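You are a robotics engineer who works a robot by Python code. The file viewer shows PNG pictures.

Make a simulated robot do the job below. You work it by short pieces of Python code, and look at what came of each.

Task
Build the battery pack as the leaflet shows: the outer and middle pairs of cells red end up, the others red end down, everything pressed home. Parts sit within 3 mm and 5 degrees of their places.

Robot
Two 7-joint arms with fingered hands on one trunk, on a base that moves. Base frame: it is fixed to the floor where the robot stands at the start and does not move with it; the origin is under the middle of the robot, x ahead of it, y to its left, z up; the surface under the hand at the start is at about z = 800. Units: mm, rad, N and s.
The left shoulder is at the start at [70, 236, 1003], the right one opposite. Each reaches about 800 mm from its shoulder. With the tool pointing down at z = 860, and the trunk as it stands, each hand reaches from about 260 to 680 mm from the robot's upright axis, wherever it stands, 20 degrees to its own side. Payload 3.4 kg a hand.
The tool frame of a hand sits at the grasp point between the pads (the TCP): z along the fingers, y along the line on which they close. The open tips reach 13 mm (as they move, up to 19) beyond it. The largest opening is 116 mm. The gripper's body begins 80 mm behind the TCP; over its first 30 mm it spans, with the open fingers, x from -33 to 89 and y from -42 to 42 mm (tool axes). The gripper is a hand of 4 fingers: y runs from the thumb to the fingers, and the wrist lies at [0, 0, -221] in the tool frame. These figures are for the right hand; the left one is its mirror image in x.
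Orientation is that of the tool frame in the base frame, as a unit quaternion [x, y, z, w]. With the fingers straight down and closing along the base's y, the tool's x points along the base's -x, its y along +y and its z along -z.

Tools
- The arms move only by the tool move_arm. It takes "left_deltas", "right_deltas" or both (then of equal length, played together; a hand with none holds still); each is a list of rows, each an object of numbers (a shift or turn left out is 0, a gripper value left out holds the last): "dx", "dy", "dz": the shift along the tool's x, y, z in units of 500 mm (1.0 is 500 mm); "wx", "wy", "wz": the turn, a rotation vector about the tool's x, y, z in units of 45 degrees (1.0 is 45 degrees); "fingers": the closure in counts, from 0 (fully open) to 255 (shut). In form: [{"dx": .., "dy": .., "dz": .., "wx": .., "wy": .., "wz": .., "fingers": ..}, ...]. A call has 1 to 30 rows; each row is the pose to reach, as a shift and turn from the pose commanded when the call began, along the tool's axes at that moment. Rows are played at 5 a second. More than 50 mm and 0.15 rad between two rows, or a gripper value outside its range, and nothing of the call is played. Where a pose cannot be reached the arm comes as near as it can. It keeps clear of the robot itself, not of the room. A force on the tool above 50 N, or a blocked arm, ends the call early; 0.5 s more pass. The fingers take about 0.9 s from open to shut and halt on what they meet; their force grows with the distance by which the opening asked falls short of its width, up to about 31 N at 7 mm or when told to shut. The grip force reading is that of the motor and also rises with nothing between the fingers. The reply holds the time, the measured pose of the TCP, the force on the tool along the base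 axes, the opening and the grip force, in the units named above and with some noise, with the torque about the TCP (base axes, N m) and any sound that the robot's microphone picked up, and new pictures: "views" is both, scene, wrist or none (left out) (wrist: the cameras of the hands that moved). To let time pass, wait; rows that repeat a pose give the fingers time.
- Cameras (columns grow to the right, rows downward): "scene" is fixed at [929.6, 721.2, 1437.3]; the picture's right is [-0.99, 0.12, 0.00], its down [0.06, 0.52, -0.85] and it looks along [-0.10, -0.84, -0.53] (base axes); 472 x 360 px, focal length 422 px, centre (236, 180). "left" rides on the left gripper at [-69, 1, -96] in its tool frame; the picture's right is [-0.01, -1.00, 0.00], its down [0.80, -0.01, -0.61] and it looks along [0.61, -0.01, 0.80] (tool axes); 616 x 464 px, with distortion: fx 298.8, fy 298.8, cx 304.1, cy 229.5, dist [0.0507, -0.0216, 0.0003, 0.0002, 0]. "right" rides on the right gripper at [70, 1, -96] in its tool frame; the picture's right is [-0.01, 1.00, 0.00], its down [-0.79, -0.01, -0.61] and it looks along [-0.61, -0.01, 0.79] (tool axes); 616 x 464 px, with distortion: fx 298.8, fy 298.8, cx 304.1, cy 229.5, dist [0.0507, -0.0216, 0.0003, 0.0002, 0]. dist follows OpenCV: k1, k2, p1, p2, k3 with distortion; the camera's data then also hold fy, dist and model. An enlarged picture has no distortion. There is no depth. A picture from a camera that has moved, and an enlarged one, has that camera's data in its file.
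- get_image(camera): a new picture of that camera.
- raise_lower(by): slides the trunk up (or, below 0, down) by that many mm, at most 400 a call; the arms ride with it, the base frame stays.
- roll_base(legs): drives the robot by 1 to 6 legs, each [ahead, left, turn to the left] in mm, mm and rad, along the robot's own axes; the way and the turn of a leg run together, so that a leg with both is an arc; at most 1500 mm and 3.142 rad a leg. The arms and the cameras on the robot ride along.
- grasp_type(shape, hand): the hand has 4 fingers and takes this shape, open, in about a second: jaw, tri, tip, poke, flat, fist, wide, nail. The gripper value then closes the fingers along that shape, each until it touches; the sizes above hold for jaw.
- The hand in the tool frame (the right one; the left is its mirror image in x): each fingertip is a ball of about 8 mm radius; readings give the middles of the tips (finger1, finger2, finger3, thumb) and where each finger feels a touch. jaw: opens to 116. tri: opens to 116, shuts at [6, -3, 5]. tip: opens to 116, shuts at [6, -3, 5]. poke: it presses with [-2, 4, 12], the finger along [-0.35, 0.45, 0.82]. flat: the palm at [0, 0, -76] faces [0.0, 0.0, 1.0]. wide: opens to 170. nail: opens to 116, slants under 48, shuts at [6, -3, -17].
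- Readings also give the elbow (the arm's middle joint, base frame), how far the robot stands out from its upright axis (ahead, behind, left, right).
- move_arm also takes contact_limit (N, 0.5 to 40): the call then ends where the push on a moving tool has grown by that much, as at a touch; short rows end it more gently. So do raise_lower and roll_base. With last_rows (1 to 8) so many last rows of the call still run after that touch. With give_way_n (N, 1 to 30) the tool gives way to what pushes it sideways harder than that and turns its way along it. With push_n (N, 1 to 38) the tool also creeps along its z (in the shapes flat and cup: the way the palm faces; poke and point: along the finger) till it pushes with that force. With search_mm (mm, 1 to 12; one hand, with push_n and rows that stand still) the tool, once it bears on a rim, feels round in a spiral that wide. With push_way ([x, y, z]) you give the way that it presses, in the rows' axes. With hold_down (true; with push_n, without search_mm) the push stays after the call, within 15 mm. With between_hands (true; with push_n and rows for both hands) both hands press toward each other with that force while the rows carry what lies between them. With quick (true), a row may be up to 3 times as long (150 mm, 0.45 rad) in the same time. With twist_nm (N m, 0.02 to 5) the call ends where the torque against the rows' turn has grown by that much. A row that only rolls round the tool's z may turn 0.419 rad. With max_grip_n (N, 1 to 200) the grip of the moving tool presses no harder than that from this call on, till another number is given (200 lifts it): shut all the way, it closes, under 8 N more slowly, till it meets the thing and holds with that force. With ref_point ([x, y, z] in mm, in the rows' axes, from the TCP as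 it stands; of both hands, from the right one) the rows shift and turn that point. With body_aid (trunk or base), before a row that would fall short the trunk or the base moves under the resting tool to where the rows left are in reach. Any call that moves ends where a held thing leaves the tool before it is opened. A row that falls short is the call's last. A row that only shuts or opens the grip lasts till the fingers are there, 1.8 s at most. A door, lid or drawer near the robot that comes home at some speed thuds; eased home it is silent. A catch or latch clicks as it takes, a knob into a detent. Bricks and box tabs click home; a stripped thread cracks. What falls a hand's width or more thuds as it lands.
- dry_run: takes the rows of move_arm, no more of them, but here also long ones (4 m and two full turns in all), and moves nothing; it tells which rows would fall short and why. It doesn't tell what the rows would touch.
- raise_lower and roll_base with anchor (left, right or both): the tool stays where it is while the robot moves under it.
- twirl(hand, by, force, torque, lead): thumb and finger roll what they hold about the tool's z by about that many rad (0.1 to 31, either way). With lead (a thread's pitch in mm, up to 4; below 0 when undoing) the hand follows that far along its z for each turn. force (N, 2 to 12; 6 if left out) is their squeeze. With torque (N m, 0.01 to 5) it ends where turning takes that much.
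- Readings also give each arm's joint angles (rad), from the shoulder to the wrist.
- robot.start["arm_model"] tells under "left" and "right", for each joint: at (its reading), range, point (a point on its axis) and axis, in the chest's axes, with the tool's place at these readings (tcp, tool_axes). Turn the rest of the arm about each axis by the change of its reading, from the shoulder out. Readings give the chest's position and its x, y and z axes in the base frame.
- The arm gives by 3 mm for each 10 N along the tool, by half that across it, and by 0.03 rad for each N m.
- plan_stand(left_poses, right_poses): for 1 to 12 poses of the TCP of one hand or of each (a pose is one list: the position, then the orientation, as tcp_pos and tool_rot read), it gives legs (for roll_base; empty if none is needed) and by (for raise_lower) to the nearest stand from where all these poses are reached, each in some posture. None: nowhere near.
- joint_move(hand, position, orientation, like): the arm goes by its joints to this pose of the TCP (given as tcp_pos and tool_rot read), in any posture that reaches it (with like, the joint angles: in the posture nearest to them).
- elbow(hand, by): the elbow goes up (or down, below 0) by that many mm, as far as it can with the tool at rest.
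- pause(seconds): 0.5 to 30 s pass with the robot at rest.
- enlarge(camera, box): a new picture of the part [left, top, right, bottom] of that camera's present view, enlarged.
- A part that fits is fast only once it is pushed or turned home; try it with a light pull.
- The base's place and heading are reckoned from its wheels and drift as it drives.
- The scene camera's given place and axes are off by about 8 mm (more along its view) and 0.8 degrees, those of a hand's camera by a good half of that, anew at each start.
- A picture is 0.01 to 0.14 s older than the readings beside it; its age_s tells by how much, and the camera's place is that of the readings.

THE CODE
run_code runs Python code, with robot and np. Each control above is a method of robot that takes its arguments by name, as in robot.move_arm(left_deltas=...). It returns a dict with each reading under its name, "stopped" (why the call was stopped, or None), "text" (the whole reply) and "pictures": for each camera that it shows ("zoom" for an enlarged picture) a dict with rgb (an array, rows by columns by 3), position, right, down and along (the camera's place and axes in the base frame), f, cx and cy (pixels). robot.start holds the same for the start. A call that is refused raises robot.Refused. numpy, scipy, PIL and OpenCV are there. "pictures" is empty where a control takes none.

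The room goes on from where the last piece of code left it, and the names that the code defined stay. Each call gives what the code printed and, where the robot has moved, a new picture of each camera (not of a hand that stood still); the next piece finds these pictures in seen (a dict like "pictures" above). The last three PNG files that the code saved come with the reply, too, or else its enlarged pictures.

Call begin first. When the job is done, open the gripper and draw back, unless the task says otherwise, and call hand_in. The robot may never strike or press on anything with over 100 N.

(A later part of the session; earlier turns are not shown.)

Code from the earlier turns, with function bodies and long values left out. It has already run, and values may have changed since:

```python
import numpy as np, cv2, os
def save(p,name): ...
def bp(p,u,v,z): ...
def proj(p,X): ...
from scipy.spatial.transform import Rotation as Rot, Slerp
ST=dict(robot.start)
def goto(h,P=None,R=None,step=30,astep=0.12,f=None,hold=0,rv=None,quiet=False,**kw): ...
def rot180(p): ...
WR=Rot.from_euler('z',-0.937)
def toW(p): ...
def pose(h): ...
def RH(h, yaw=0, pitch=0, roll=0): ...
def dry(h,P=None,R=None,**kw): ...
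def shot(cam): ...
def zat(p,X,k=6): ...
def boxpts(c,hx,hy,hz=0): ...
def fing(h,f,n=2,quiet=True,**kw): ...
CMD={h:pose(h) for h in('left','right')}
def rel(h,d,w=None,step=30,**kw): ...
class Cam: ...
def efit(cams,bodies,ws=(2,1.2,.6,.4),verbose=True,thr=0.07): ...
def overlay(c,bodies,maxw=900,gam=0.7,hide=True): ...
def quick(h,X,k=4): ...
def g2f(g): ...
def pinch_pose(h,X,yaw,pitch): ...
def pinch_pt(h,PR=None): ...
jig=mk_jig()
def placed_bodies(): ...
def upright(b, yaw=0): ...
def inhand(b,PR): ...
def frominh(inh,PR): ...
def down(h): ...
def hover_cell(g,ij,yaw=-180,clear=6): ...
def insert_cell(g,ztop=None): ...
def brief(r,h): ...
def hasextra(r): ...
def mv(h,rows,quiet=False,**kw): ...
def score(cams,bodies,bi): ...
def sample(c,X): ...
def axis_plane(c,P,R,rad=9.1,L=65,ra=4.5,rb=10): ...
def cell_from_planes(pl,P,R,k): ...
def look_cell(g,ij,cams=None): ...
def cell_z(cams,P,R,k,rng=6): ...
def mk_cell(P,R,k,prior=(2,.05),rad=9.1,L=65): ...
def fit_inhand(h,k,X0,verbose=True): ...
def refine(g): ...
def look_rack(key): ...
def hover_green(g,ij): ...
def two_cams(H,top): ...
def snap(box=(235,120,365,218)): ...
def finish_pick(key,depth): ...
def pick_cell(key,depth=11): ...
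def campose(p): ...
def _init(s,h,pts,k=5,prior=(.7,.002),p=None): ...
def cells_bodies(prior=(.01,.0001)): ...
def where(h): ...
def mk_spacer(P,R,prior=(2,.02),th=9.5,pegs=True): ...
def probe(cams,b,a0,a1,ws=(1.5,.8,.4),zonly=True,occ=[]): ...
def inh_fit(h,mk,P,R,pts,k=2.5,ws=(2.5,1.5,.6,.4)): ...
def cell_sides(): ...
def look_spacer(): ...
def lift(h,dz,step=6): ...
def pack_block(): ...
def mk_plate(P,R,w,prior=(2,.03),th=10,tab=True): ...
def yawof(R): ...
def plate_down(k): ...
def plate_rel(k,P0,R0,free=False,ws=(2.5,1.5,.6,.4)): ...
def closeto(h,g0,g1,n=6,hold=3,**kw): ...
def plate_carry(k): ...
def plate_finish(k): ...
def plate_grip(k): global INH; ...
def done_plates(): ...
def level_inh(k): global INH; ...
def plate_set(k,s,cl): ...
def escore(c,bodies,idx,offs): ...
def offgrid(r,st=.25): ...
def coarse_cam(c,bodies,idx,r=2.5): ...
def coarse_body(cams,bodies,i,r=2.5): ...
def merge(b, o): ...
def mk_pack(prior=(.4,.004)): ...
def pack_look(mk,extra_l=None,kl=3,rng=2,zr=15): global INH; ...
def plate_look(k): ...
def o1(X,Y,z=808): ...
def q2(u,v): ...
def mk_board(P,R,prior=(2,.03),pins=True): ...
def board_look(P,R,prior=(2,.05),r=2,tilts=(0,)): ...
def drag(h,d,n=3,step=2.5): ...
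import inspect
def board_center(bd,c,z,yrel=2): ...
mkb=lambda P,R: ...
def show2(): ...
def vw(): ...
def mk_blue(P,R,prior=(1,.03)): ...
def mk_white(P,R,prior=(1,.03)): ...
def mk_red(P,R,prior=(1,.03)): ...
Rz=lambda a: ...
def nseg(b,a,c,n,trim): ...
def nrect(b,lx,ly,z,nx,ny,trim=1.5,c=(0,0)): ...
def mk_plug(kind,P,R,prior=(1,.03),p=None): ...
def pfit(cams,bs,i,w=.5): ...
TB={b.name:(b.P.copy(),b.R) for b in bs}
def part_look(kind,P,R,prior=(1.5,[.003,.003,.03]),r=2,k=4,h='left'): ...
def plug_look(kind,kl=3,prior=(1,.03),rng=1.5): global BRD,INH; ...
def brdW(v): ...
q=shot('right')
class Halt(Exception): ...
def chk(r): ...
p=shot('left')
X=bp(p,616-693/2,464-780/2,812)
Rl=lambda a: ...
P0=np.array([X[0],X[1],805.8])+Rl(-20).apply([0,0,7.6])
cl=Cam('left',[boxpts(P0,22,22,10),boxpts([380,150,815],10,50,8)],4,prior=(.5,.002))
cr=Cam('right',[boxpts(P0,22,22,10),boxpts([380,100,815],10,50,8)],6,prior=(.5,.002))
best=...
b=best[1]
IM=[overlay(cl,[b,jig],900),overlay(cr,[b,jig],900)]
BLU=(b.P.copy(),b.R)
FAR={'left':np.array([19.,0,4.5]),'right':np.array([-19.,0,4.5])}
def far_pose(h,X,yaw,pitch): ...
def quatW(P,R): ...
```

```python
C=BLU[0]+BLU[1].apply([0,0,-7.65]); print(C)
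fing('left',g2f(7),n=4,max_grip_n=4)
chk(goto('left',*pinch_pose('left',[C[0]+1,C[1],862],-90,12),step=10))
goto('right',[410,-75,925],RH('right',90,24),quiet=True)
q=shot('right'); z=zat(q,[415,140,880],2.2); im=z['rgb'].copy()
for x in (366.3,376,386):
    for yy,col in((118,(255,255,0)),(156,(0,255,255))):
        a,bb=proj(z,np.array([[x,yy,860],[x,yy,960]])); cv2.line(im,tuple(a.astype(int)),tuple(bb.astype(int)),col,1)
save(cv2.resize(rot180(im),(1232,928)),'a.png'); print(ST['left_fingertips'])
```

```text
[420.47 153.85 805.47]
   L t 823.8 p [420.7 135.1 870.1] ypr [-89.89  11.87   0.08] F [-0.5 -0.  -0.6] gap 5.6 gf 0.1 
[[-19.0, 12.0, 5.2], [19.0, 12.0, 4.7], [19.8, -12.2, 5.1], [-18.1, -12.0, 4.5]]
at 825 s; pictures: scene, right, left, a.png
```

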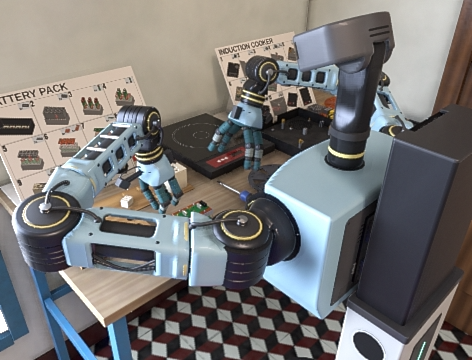

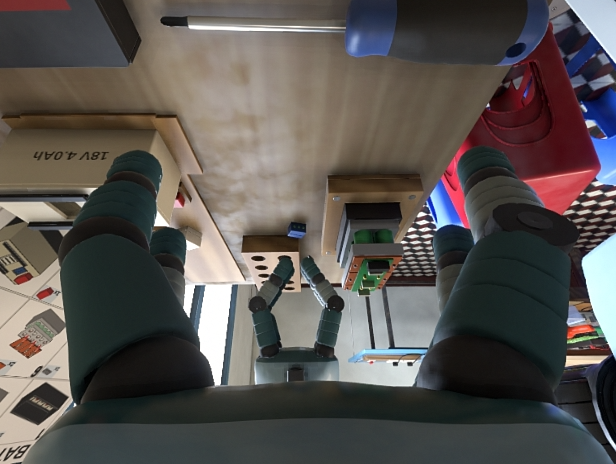

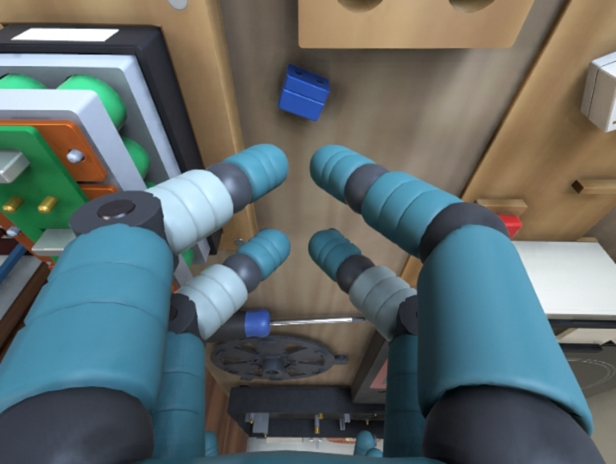

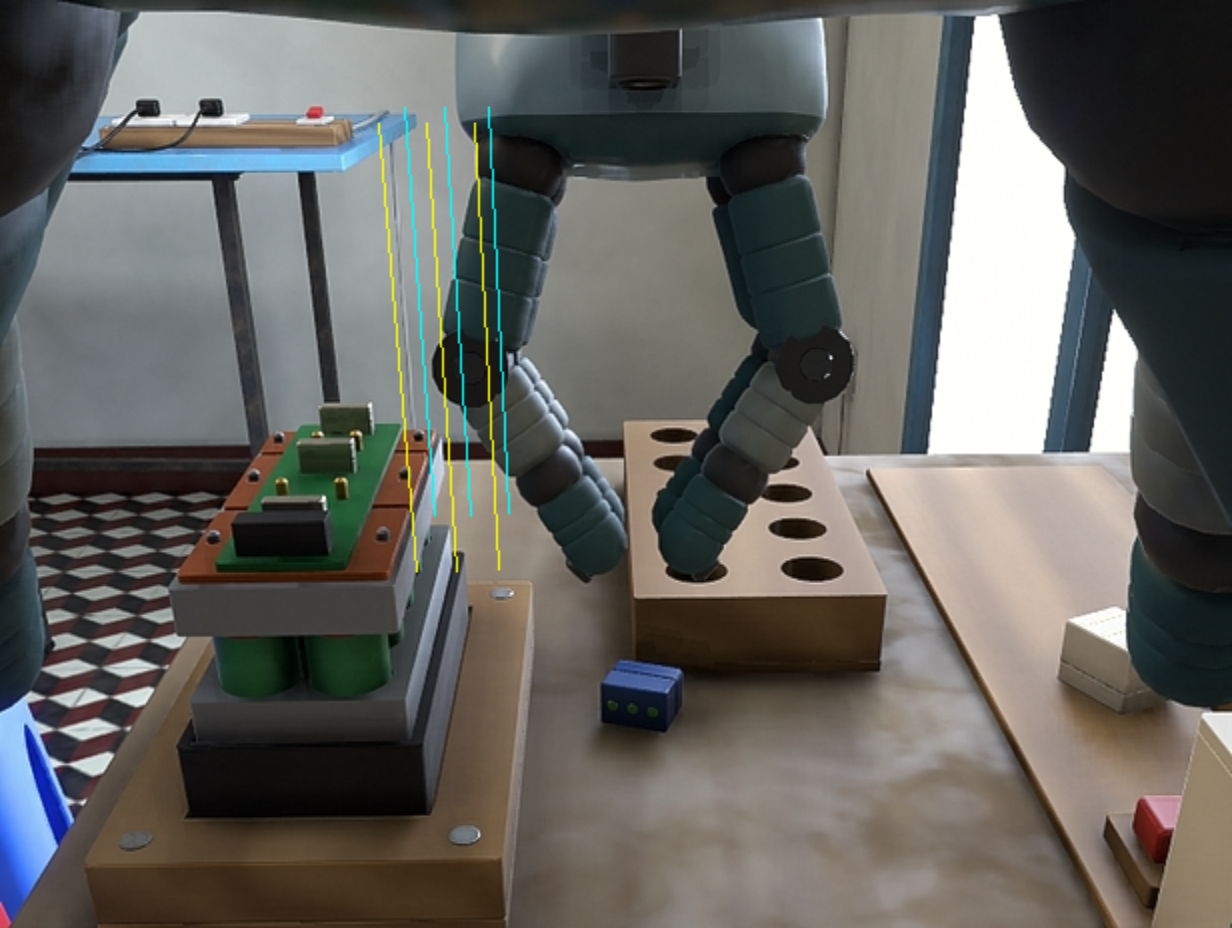

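```python
TB0=dict(TB)
def lying_look(P,R,prior=(1.5,[.003,.003,.05]),two=True,r=2):
    cl=Cam('left',boxpts(P+R.apply([0,0,-7]),20,20,10),4,prior=(.4,.002)); cams=[cl]
    if two: cams.append(Cam('right',boxpts(P+R.apply([0,0,-7]),20,20,10),6,prior=(.6,.002)))
    b=mk_plug('blue',P,R,prior); coarse_body(cams,[b],0,r); efit(cams,[b],ws=(1.2,.8,.6,.4),verbose=False); C=b.W([0,0,-7.65])
    print(' centre',C,b.R.as_euler('ZYX',degrees=True),score(cams,[b],0),'centre-pinch',C-pinch_pt('left',cl.tcp())); IM.extend([overlay(c,[b],900) for c in cams]); return b,cl
chk(rel('left',[0,0,-32],step=6,contact_limit=3,alpha=0,quiet=True))
IM=[]; b,cl=lying_look(*BLU)
d=b.W([0,0,-7.65])-pinch_pt('left',cl.tcp())
rel('left',[d[0],d[1],-4],step=2,alpha=0,quiet=True)
r=rel('left',[0,0,-10],step=1,contact_limit=2,alpha=0); print(r.get('left_touch'))
IM=[]; b,cl=lying_look(b.P,b.R); show2()
```

```text
centre [421.74 153.09 805.6 ] [-19.78   0.02  90.23] [76, 121] centre-pinch [  1.99  -0.84 -24.44]
   L t 829.6 p [422.2 134.2 829.6] ypr [-89.88  11.72   0.01] F [-0.3  0.9 -0.2] gap 6.0 gf 0.0 STOP: stopped in row 8 (left hand): the force on the tool changed by as much
[[-20.6, 10.9, 12.8], None, None, None]
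 centre [421.06 152.98 805.5 ] [-18.83   0.01  90.23] [85, 41] centre-pinch [ -0.62   0.55 -15.06]
at 830 s; pictures: scene, left, a.png
```

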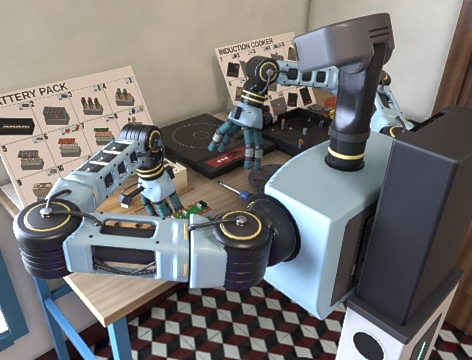

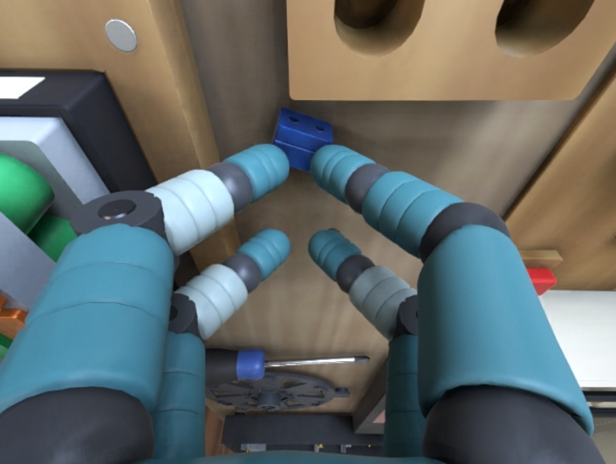

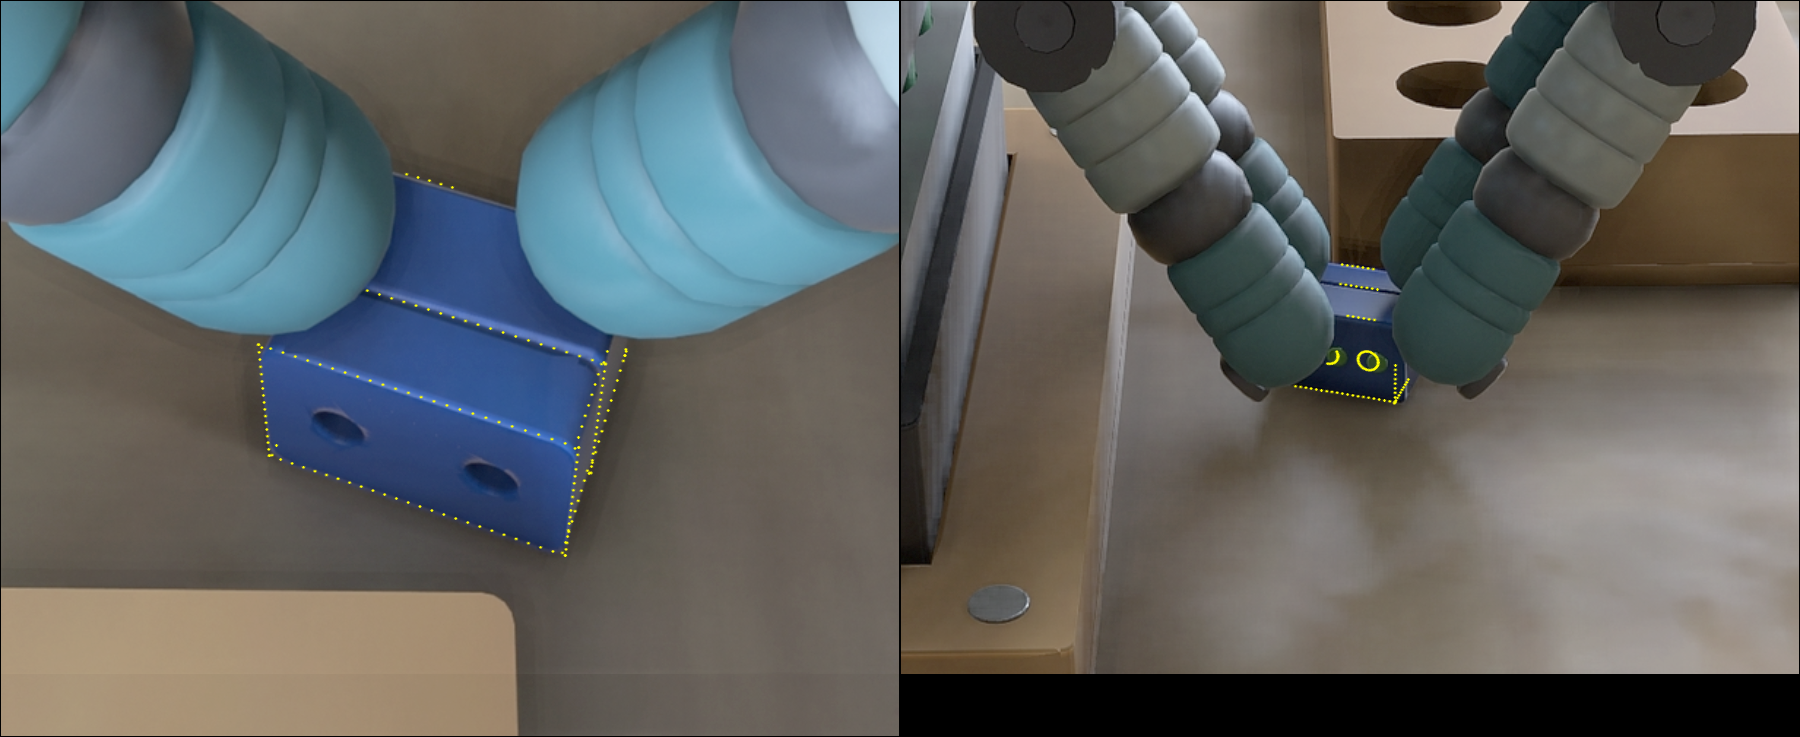

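```python
rel('left',[-.5,0,1.5],alpha=0,quiet=True); r=fing('left',g2f(11),n=3); print(r['left_fingertips'])
r=rel('left',[0,0,-5.5],step=.8,contact_limit=1.5,alpha=0); print(r.get('left_touch'))
r=rel('left',[14,-3,0.3],step=1.5,contact_limit=4,alpha=0); print(r.get('left_touch'))
IM=[]; b,cl=lying_look(b.P+[11.5,-2.5,0],b.R,prior=(2,[.02,.02,.1]),r=3); show2()
```

```text
[[-18.7, 12.4, 5.5], [18.2, 13.8, 4.5], [19.5, -13.7, 4.8], [-18.0, -13.9, 4.4]]
   L t 833.1 p [421.1 134.7 829.5] ypr [-89.98  11.69  -0.09] F [ 0.6 -0.3  0.1] gap 9.9 gf 0.2 STOP: stopped in row 6 (left hand): the force on the tool changed by as much
None
   L t 835.6 p [435.6 132.4 827.6] ypr [-89.86  11.76  -0.25] F [-0.2 -0.9  0.9] gap 10.0 gf 0.0 
[[-18.7, 11.5, 11.5], None, None, None]
 centre [434.87 150.34 805.35] [-17.29   0.06  90.29] [91, 71] centre-pinch [ -1.53   0.75 -14.24]
at 836 s; pictures: scene, left, a.png
```

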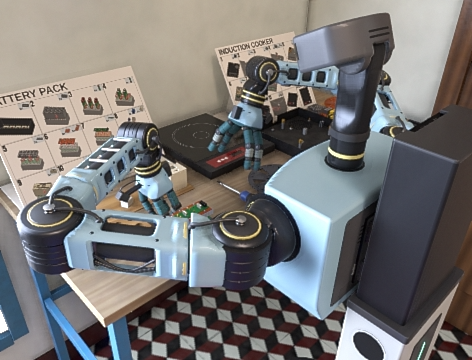

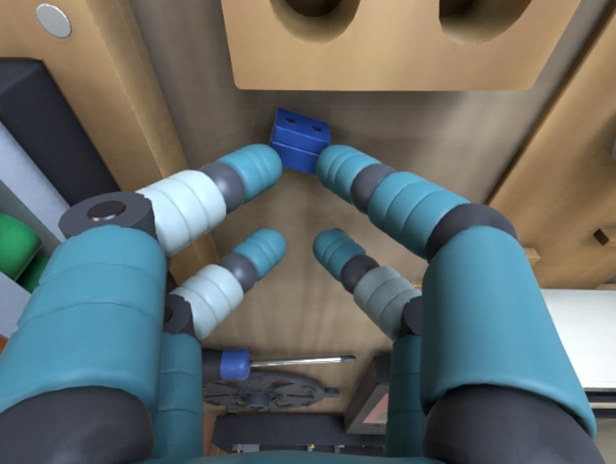

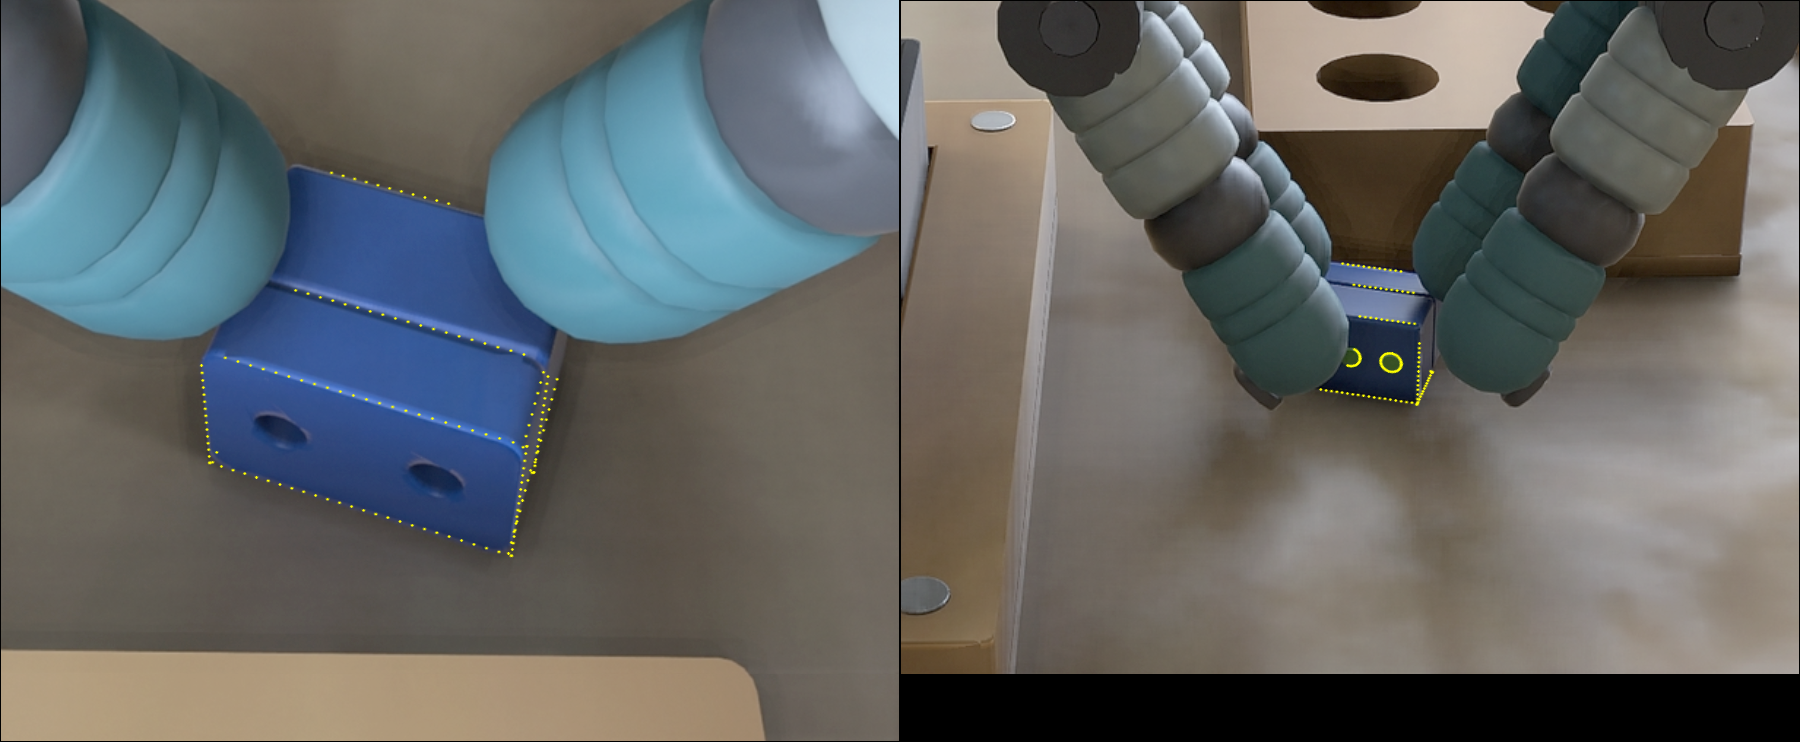

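```python
r=rel('left',[15,-6,0],step=1.5,contact_limit=4,alpha=0); print(r.get('left_touch'))
lift('left',15,step=4)
IM=[]; b,cl=lying_look(b.P+[15,-6,0],b.R,prior=(2,[.02,.02,.1]),r=3); show2(); BLU=(b.P.copy(),b.R)
for X,pt in(([448,100,808],-70),([445,20,808],-70),([445,20,808],-75)):
    P,R=far_pose('right',X,270,pt)
    q=(WR*R).as_quat(); Pb_=WR.apply(P)+np.array([617.6,166.6,0])
    print(X,pt,robot.plan_stand(right_poses=[[float(v) for v in np.r_[Pb_,q]]])['text'][:300])
```

```text
L t 838.4 p [451.4 125.  828.3] ypr [-89.87  11.8   -0.14] F [-0.1  0.9  0.5] gap 10.3 gf 0.0 
[[-20.3, 12.0, 12.4], None, None, None]
   L t 839.6 p [451.5 124.4 842.8] ypr [-89.88  11.83  -0.03] F [-0.5  0.5  0.4] gap 9.3 gf 0.1 
 centre [449.65 145.32 804.93] [-16.21  -0.2   90.22] [121, 141] centre-pinch [ -1.64   0.88 -29.33]
[448, 100, 808] -70 legs: []
by: 0.0
[445, 20, 808] -70 legs: []
by: 0.0
[445, 20, 808] -75 legs: []
by: 0.0
at 840 s; pictures: scene, left, a.png
```

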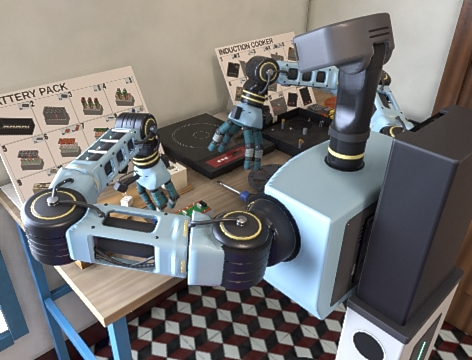

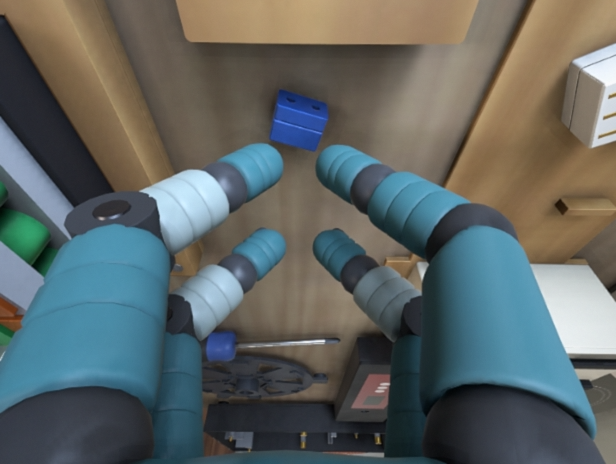

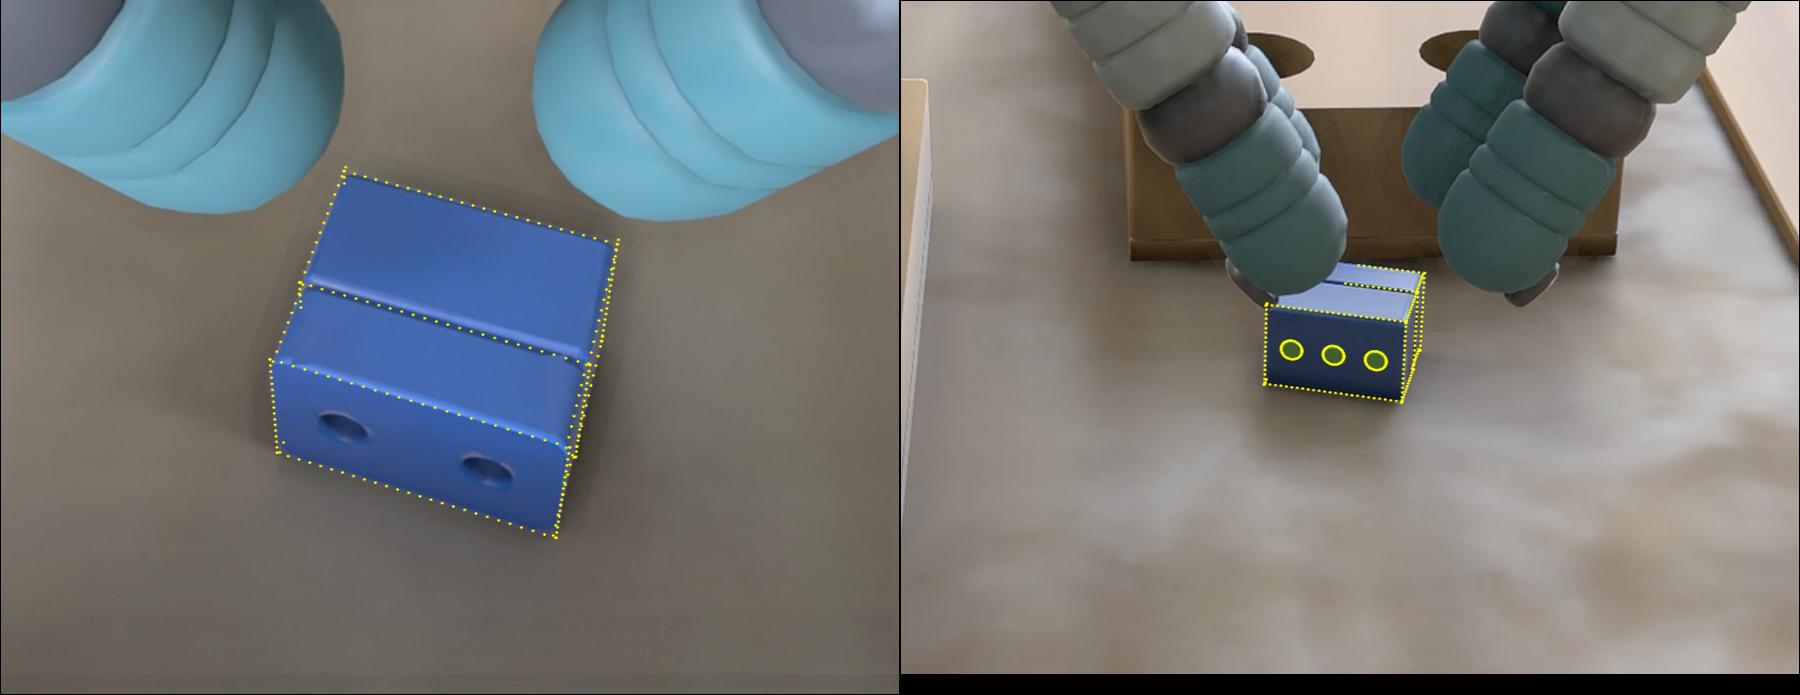

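```python
fing('left',g2f(0),n=3,max_grip_n=3)
n=BLU[1].apply([0,0,-1]); F0=BLU[0]+n*15.3+n*11; yw=yawof(BLU[1])
chk(goto('left',*pinch_pose('left',[F0[0],F0[1],828],-90+yw,7),step=5,quiet=True))
IM=[]; b,cl=lying_look(*BLU); want=b.W([0,0,-15.3-11]); d=want-pinch_pt('left',cl.tcp()); print(d,ST['left_fingertips'])
chk(rel('left',[d[0],d[1],-4],step=2,alpha=0,quiet=True))
r=rel('left',[0,0,810.6-pinch_pt('left')[2]],step=1.2,contact_limit=2,alpha=0); print(r.get('left_touch'),pinch_pt('left',pose('left')))
save(np.hstack([quick('left',b.P,3),quick('right',b.P,5)]),'a.png')
```

```text
centre [450.12 144.93 805.32] [-16.35  -0.2   90.25] [8, 133] centre-pinch [ -4.52 -20.36 -22.6 ]
[  0.73  -2.47 -22.52] [[-19.5, 5.0, 5.2], [19.8, 6.1, 5.2], [19.1, -5.8, 5.3], [-18.7, -7.6, 5.0]]
   L t 845.9 p [449.4 144.6 817.6] ypr [-105.98    7.32   -0.15] F [-0.4  0.6  0.4] gap 0.1 gf 3.4 
None [454.46 162.2  810.72]
at 846 s; pictures: scene, left, a.png
```

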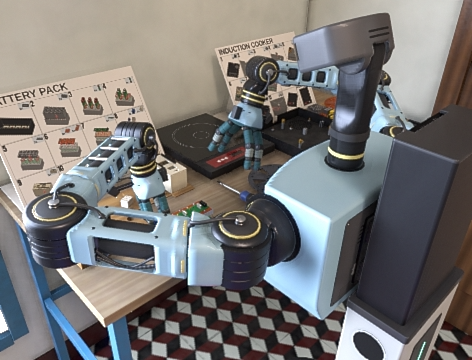

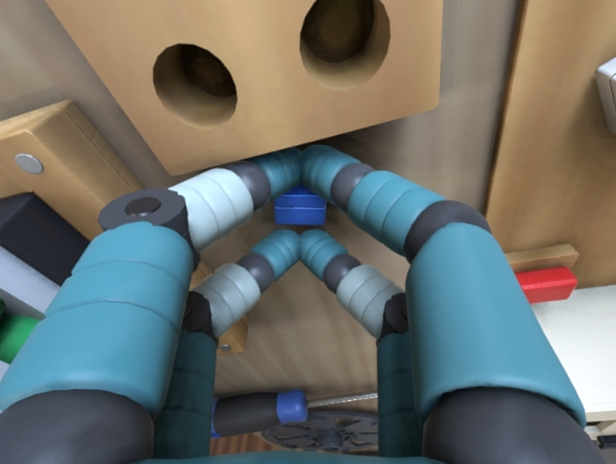

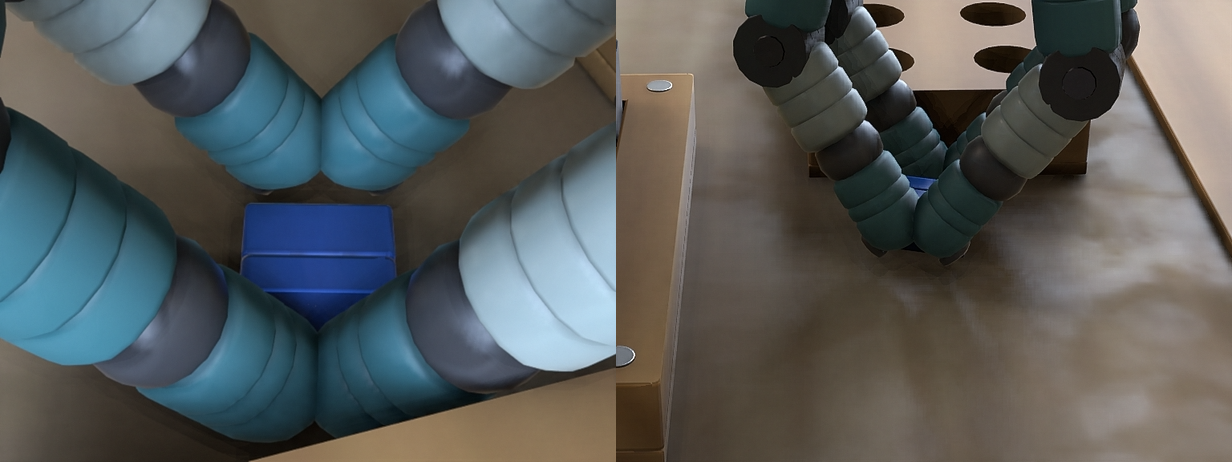

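```python
z0=pinch_pt('left')[2]; X=pinch_pt('left')
for tgt,yw in (([X[0]-3,X[1]-14],-104),([X[0]-6,X[1]-34],-97),([X[0]-7,X[1]-58],-90)):
    chk(goto('left',*pinch_pose('left',[tgt[0],tgt[1],z0],yw,7),step=3,contact_limit=4,quiet=True,alpha=0))
ims=[quick('left',pinch_pt('left')+[0,-12,0],3)]
goto('right',[420,-150,925],RH('right',90,24),quiet=True)
chk(goto('left',*pinch_pose('left',[X[0]-7,30,z0],-90,7),step=4,contact_limit=4,alpha=0))
ims.append(quick('left',pinch_pt('left')+[0,-12,0],3))
rel('left',[0,2.5,0],quiet=True,alpha=0); lift('left',22,step=4); fing('left',g2f(45),n=3)
IM=[]; b,cl=lying_look(np.array([X[0]-7,30-7-15.3,805.6]),Rl(0),prior=(2,[.02,.02,.1]),r=3); show2(); BLU=(b.P.copy(),b.R); save(np.hstack(ims),'b.png')
```

```text
L t 857.1 p [448.4  12.6 818.2] ypr [-90.11   7.    -0.36] F [0.5 0.4 0.2] gap 0.1 gf 3.2 
   L t 859.2 p [448.4  15.4 839.8] ypr [-89.97   7.04  -0.26] F [-0.3  0.2  0.1] gap 0.1 gf 2.6 
 centre [450.04  14.06 804.93] [-1.94 -0.02 90.  ] [12, 57] centre-pinch [  0.48 -20.08 -27.69]
at 861 s; pictures: scene, right, left, a.png, b.png
```

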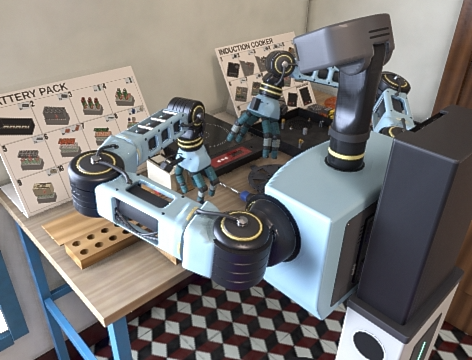

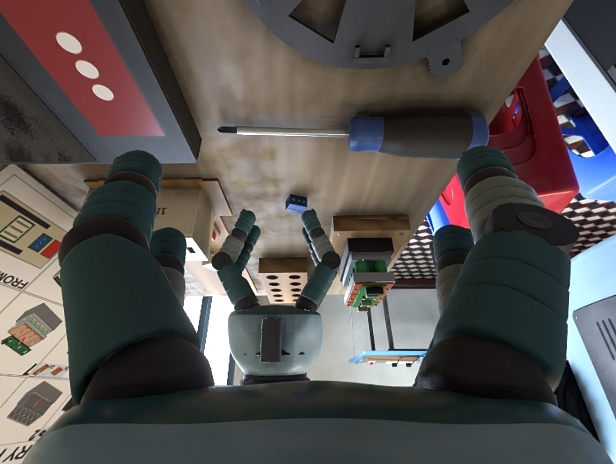

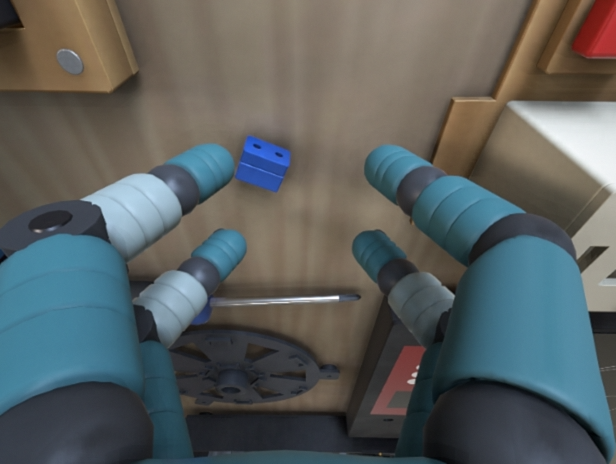

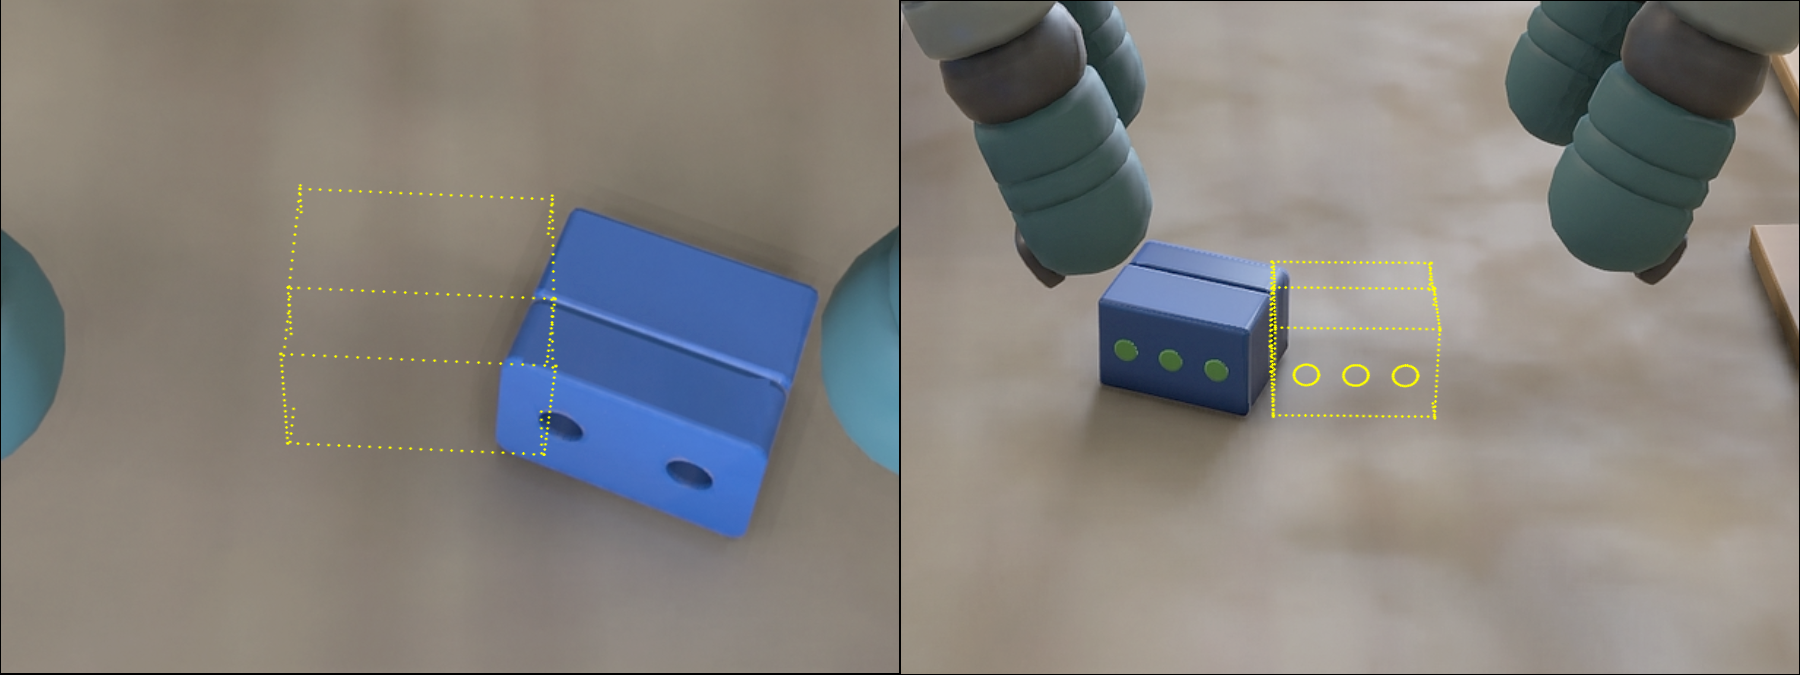

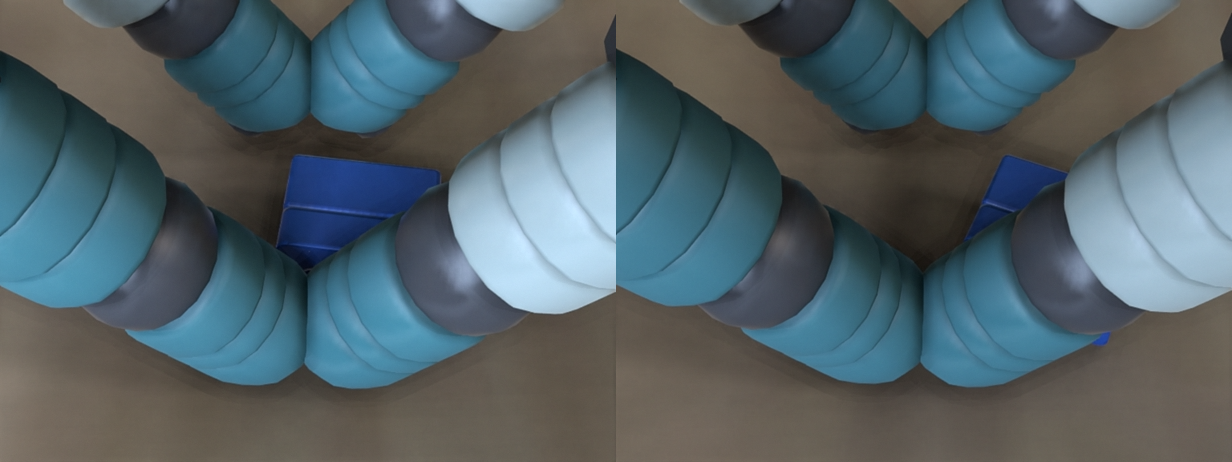

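```python
IM=[]; b,cl=lying_look(np.array([429,10,805.6]),Rl(-18),prior=(2,[.004,.004,.1]),r=3); b,cl=lying_look(b.P,b.R); show2(); BLU=(b.P.copy(),b.R)
p=shot('right')
print('screwdriver handle',[bp(p,u,v,813).round() for u,v in((352,134),(420,134),(486,132))],'tip',bp(p,220,129,803).round(),'dia',np.linalg.norm(bp(p,420,114,813)-bp(p,420,157,813)))
print('disc',bp(p,380,68,812).round(),'cooker corner',bp(p,198,163,800).round())
lift('left',55,step=15)
goto('left',[455,200,890],RH('left',-90,28),f=g2f(80),quiet=True)
goto('right',[430,-70,960],RH('right',90,0),quiet=True); fing('right',g2f(34),n=3)
goto('right',None,RH('right',171,0),quiet=True); goto('right',None,RH('right',252,0))
print(ST['right_joint angles'])
P,R=far_pose('right',[431,17,860],252,-65)
print(dry('right',P,R))
```

```text
centre [432.28  17.73 804.71] [-22.5   -0.03  90.11] [101, 80] centre-pinch [-17.52 -16.11 -27.83]
 centre [432.02  17.73 804.69] [-22.59  -0.04  90.17] [100, 88] centre-pinch [-17.55 -16.13 -27.87]
screwdriver handle [array([385., -90., 813.]), array([333., -89., 813.]), array([284., -89., 813.])] tip [487. -87. 803.] dia 46.297444909925595
disc [ 375. -141.  812.] cooker corner [518. -44. 800.]
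   L t 861.8 p [447.   13.4 893.9] ypr [-89.97   7.04  -0.26] F [0.2 0.1 0.2] gap 44.8 gf 0.0 
   R t 873.8 p [430.6 -69.9 960.1] ypr [-107.9     0.21   -0.15] F [-0.7 -0.1 -0.3] gap 33.9 gf 0.1 
[1.943, 0.496, -1.475, 1.682, -1.208, 1.799, -1.583]
['every row is in reach', 'right fingertips at the last pose, as now bent (base frame): [[909.0, -190.0, 894.0], [894.0, -195.0, 860.0], [878.0, -147.0, 860.0], [894.0, -142.0, 894.0]]']
at 874 s; pictures: scene, right, left, a.png
```

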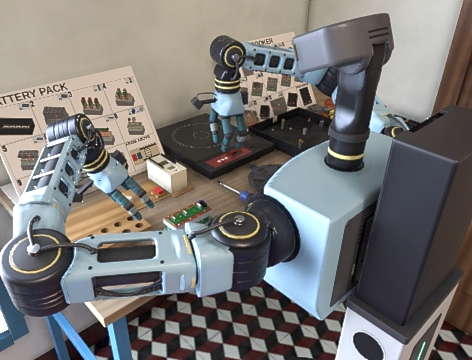

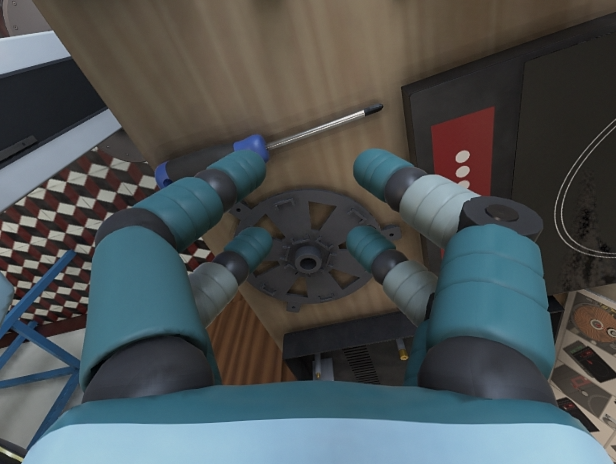

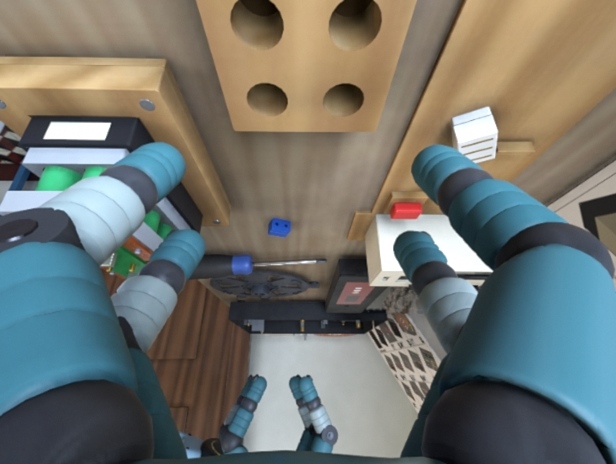

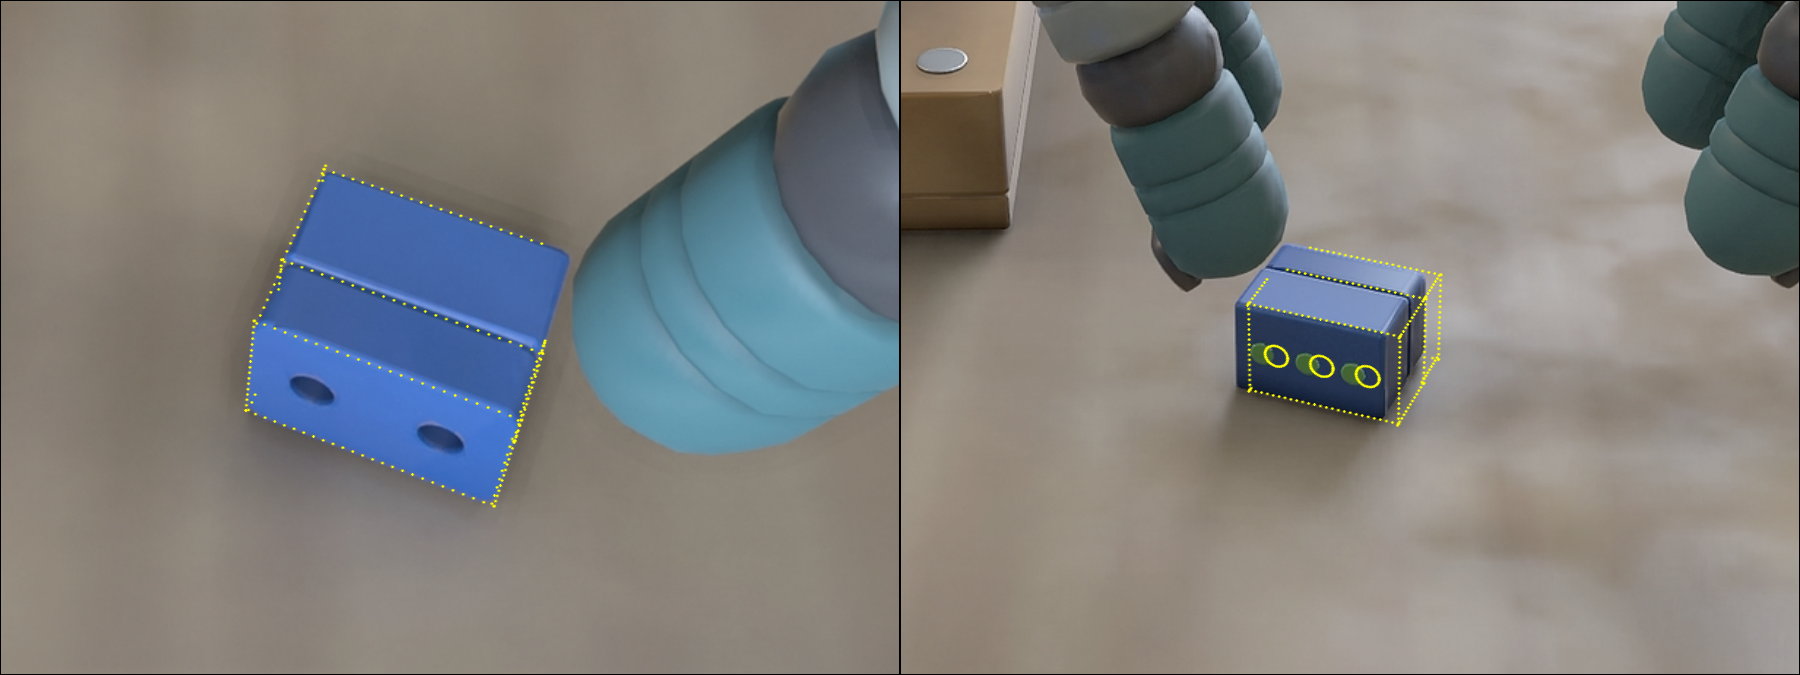

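```python
def far_pt(h,PR=None):
    P,R=PR or CMD[h]; return P+R.apply(FAR[h])
def r_look(P,R,prior=(1.5,[.003,.003,.05]),r=2,two=True):
    cs=[Cam('right',boxpts(P+R.apply([0,0,-7]),20,20,10),5,prior=(.05,.0005))]
    if two: cs.append(Cam('left',boxpts(P+R.apply([0,0,-7]),24,24,14),6,prior=(1.,.002)))
    b=mk_plug('blue',P,R,prior)
    for x in(-5,5): b.circ([x,0,-15.3],1.8,14)
    coarse_body(cs[:1],[b],0,r)
    if two: coarse_cam(cs[1],[b],[0],3)
    efit(cs,[b],ws=(1.2,.8,.6,.4),verbose=False); c=cs[0]
    print(' centre',b.W([0,0,-7.65]),b.R.as_euler('ZYX',degrees=True),score(cs,[b],0),'pinch in plug frame',b.R.inv().apply(far_pt('right',c.tcp())-b.P)); IM.extend([overlay(c,[b],900) for c in cs]); return b,c
yw=yawof(BLU[1]); G=BLU[0]+BLU[1].apply([0,0,-6.2])
goto('right',*far_pose('right',[G[0],G[1]-10,900],270+yw,-65),quiet=True)
chk(goto('right',*far_pose('right',[G[0],G[1],835],270+yw,-65),step=8,contact_limit=4)); print(ST['right_joint angles'],toW(ST['right_elbow']),ST['right_fingertips'])
IM=[]; b,c=r_look(*BLU,r=3); show2()
save(cv2.resize(zat(shot('scene'),WR.apply([0,0,0])+np.array([400,-40,840]),4)['rgb'],(944,720)),'b.png')
```

```text
R t 879.3 p [434.5  18.6 854. ] ypr [-112.72  -65.08   -0.05] F [-0.9  0.   0.4] gap 33.9 gf 0.1 
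[1.267, 0.995, -1.48, 2.276, -2.026, 0.428, -1.326] [ 240.22 -447.71  962.6 ] [[18.9, 24.6, 4.6], [-18.6, 25.4, 3.4], [-18.8, -25.4, 3.9], [18.3, -25.3, 4.5]]
 centre [432.72  19.15 806.33] [-22.66  -0.05  90.21] [136, 119] pinch in plug frame [ 0.85 28.57 -5.03]
at 879 s; pictures: scene, right, a.png, b.png
```

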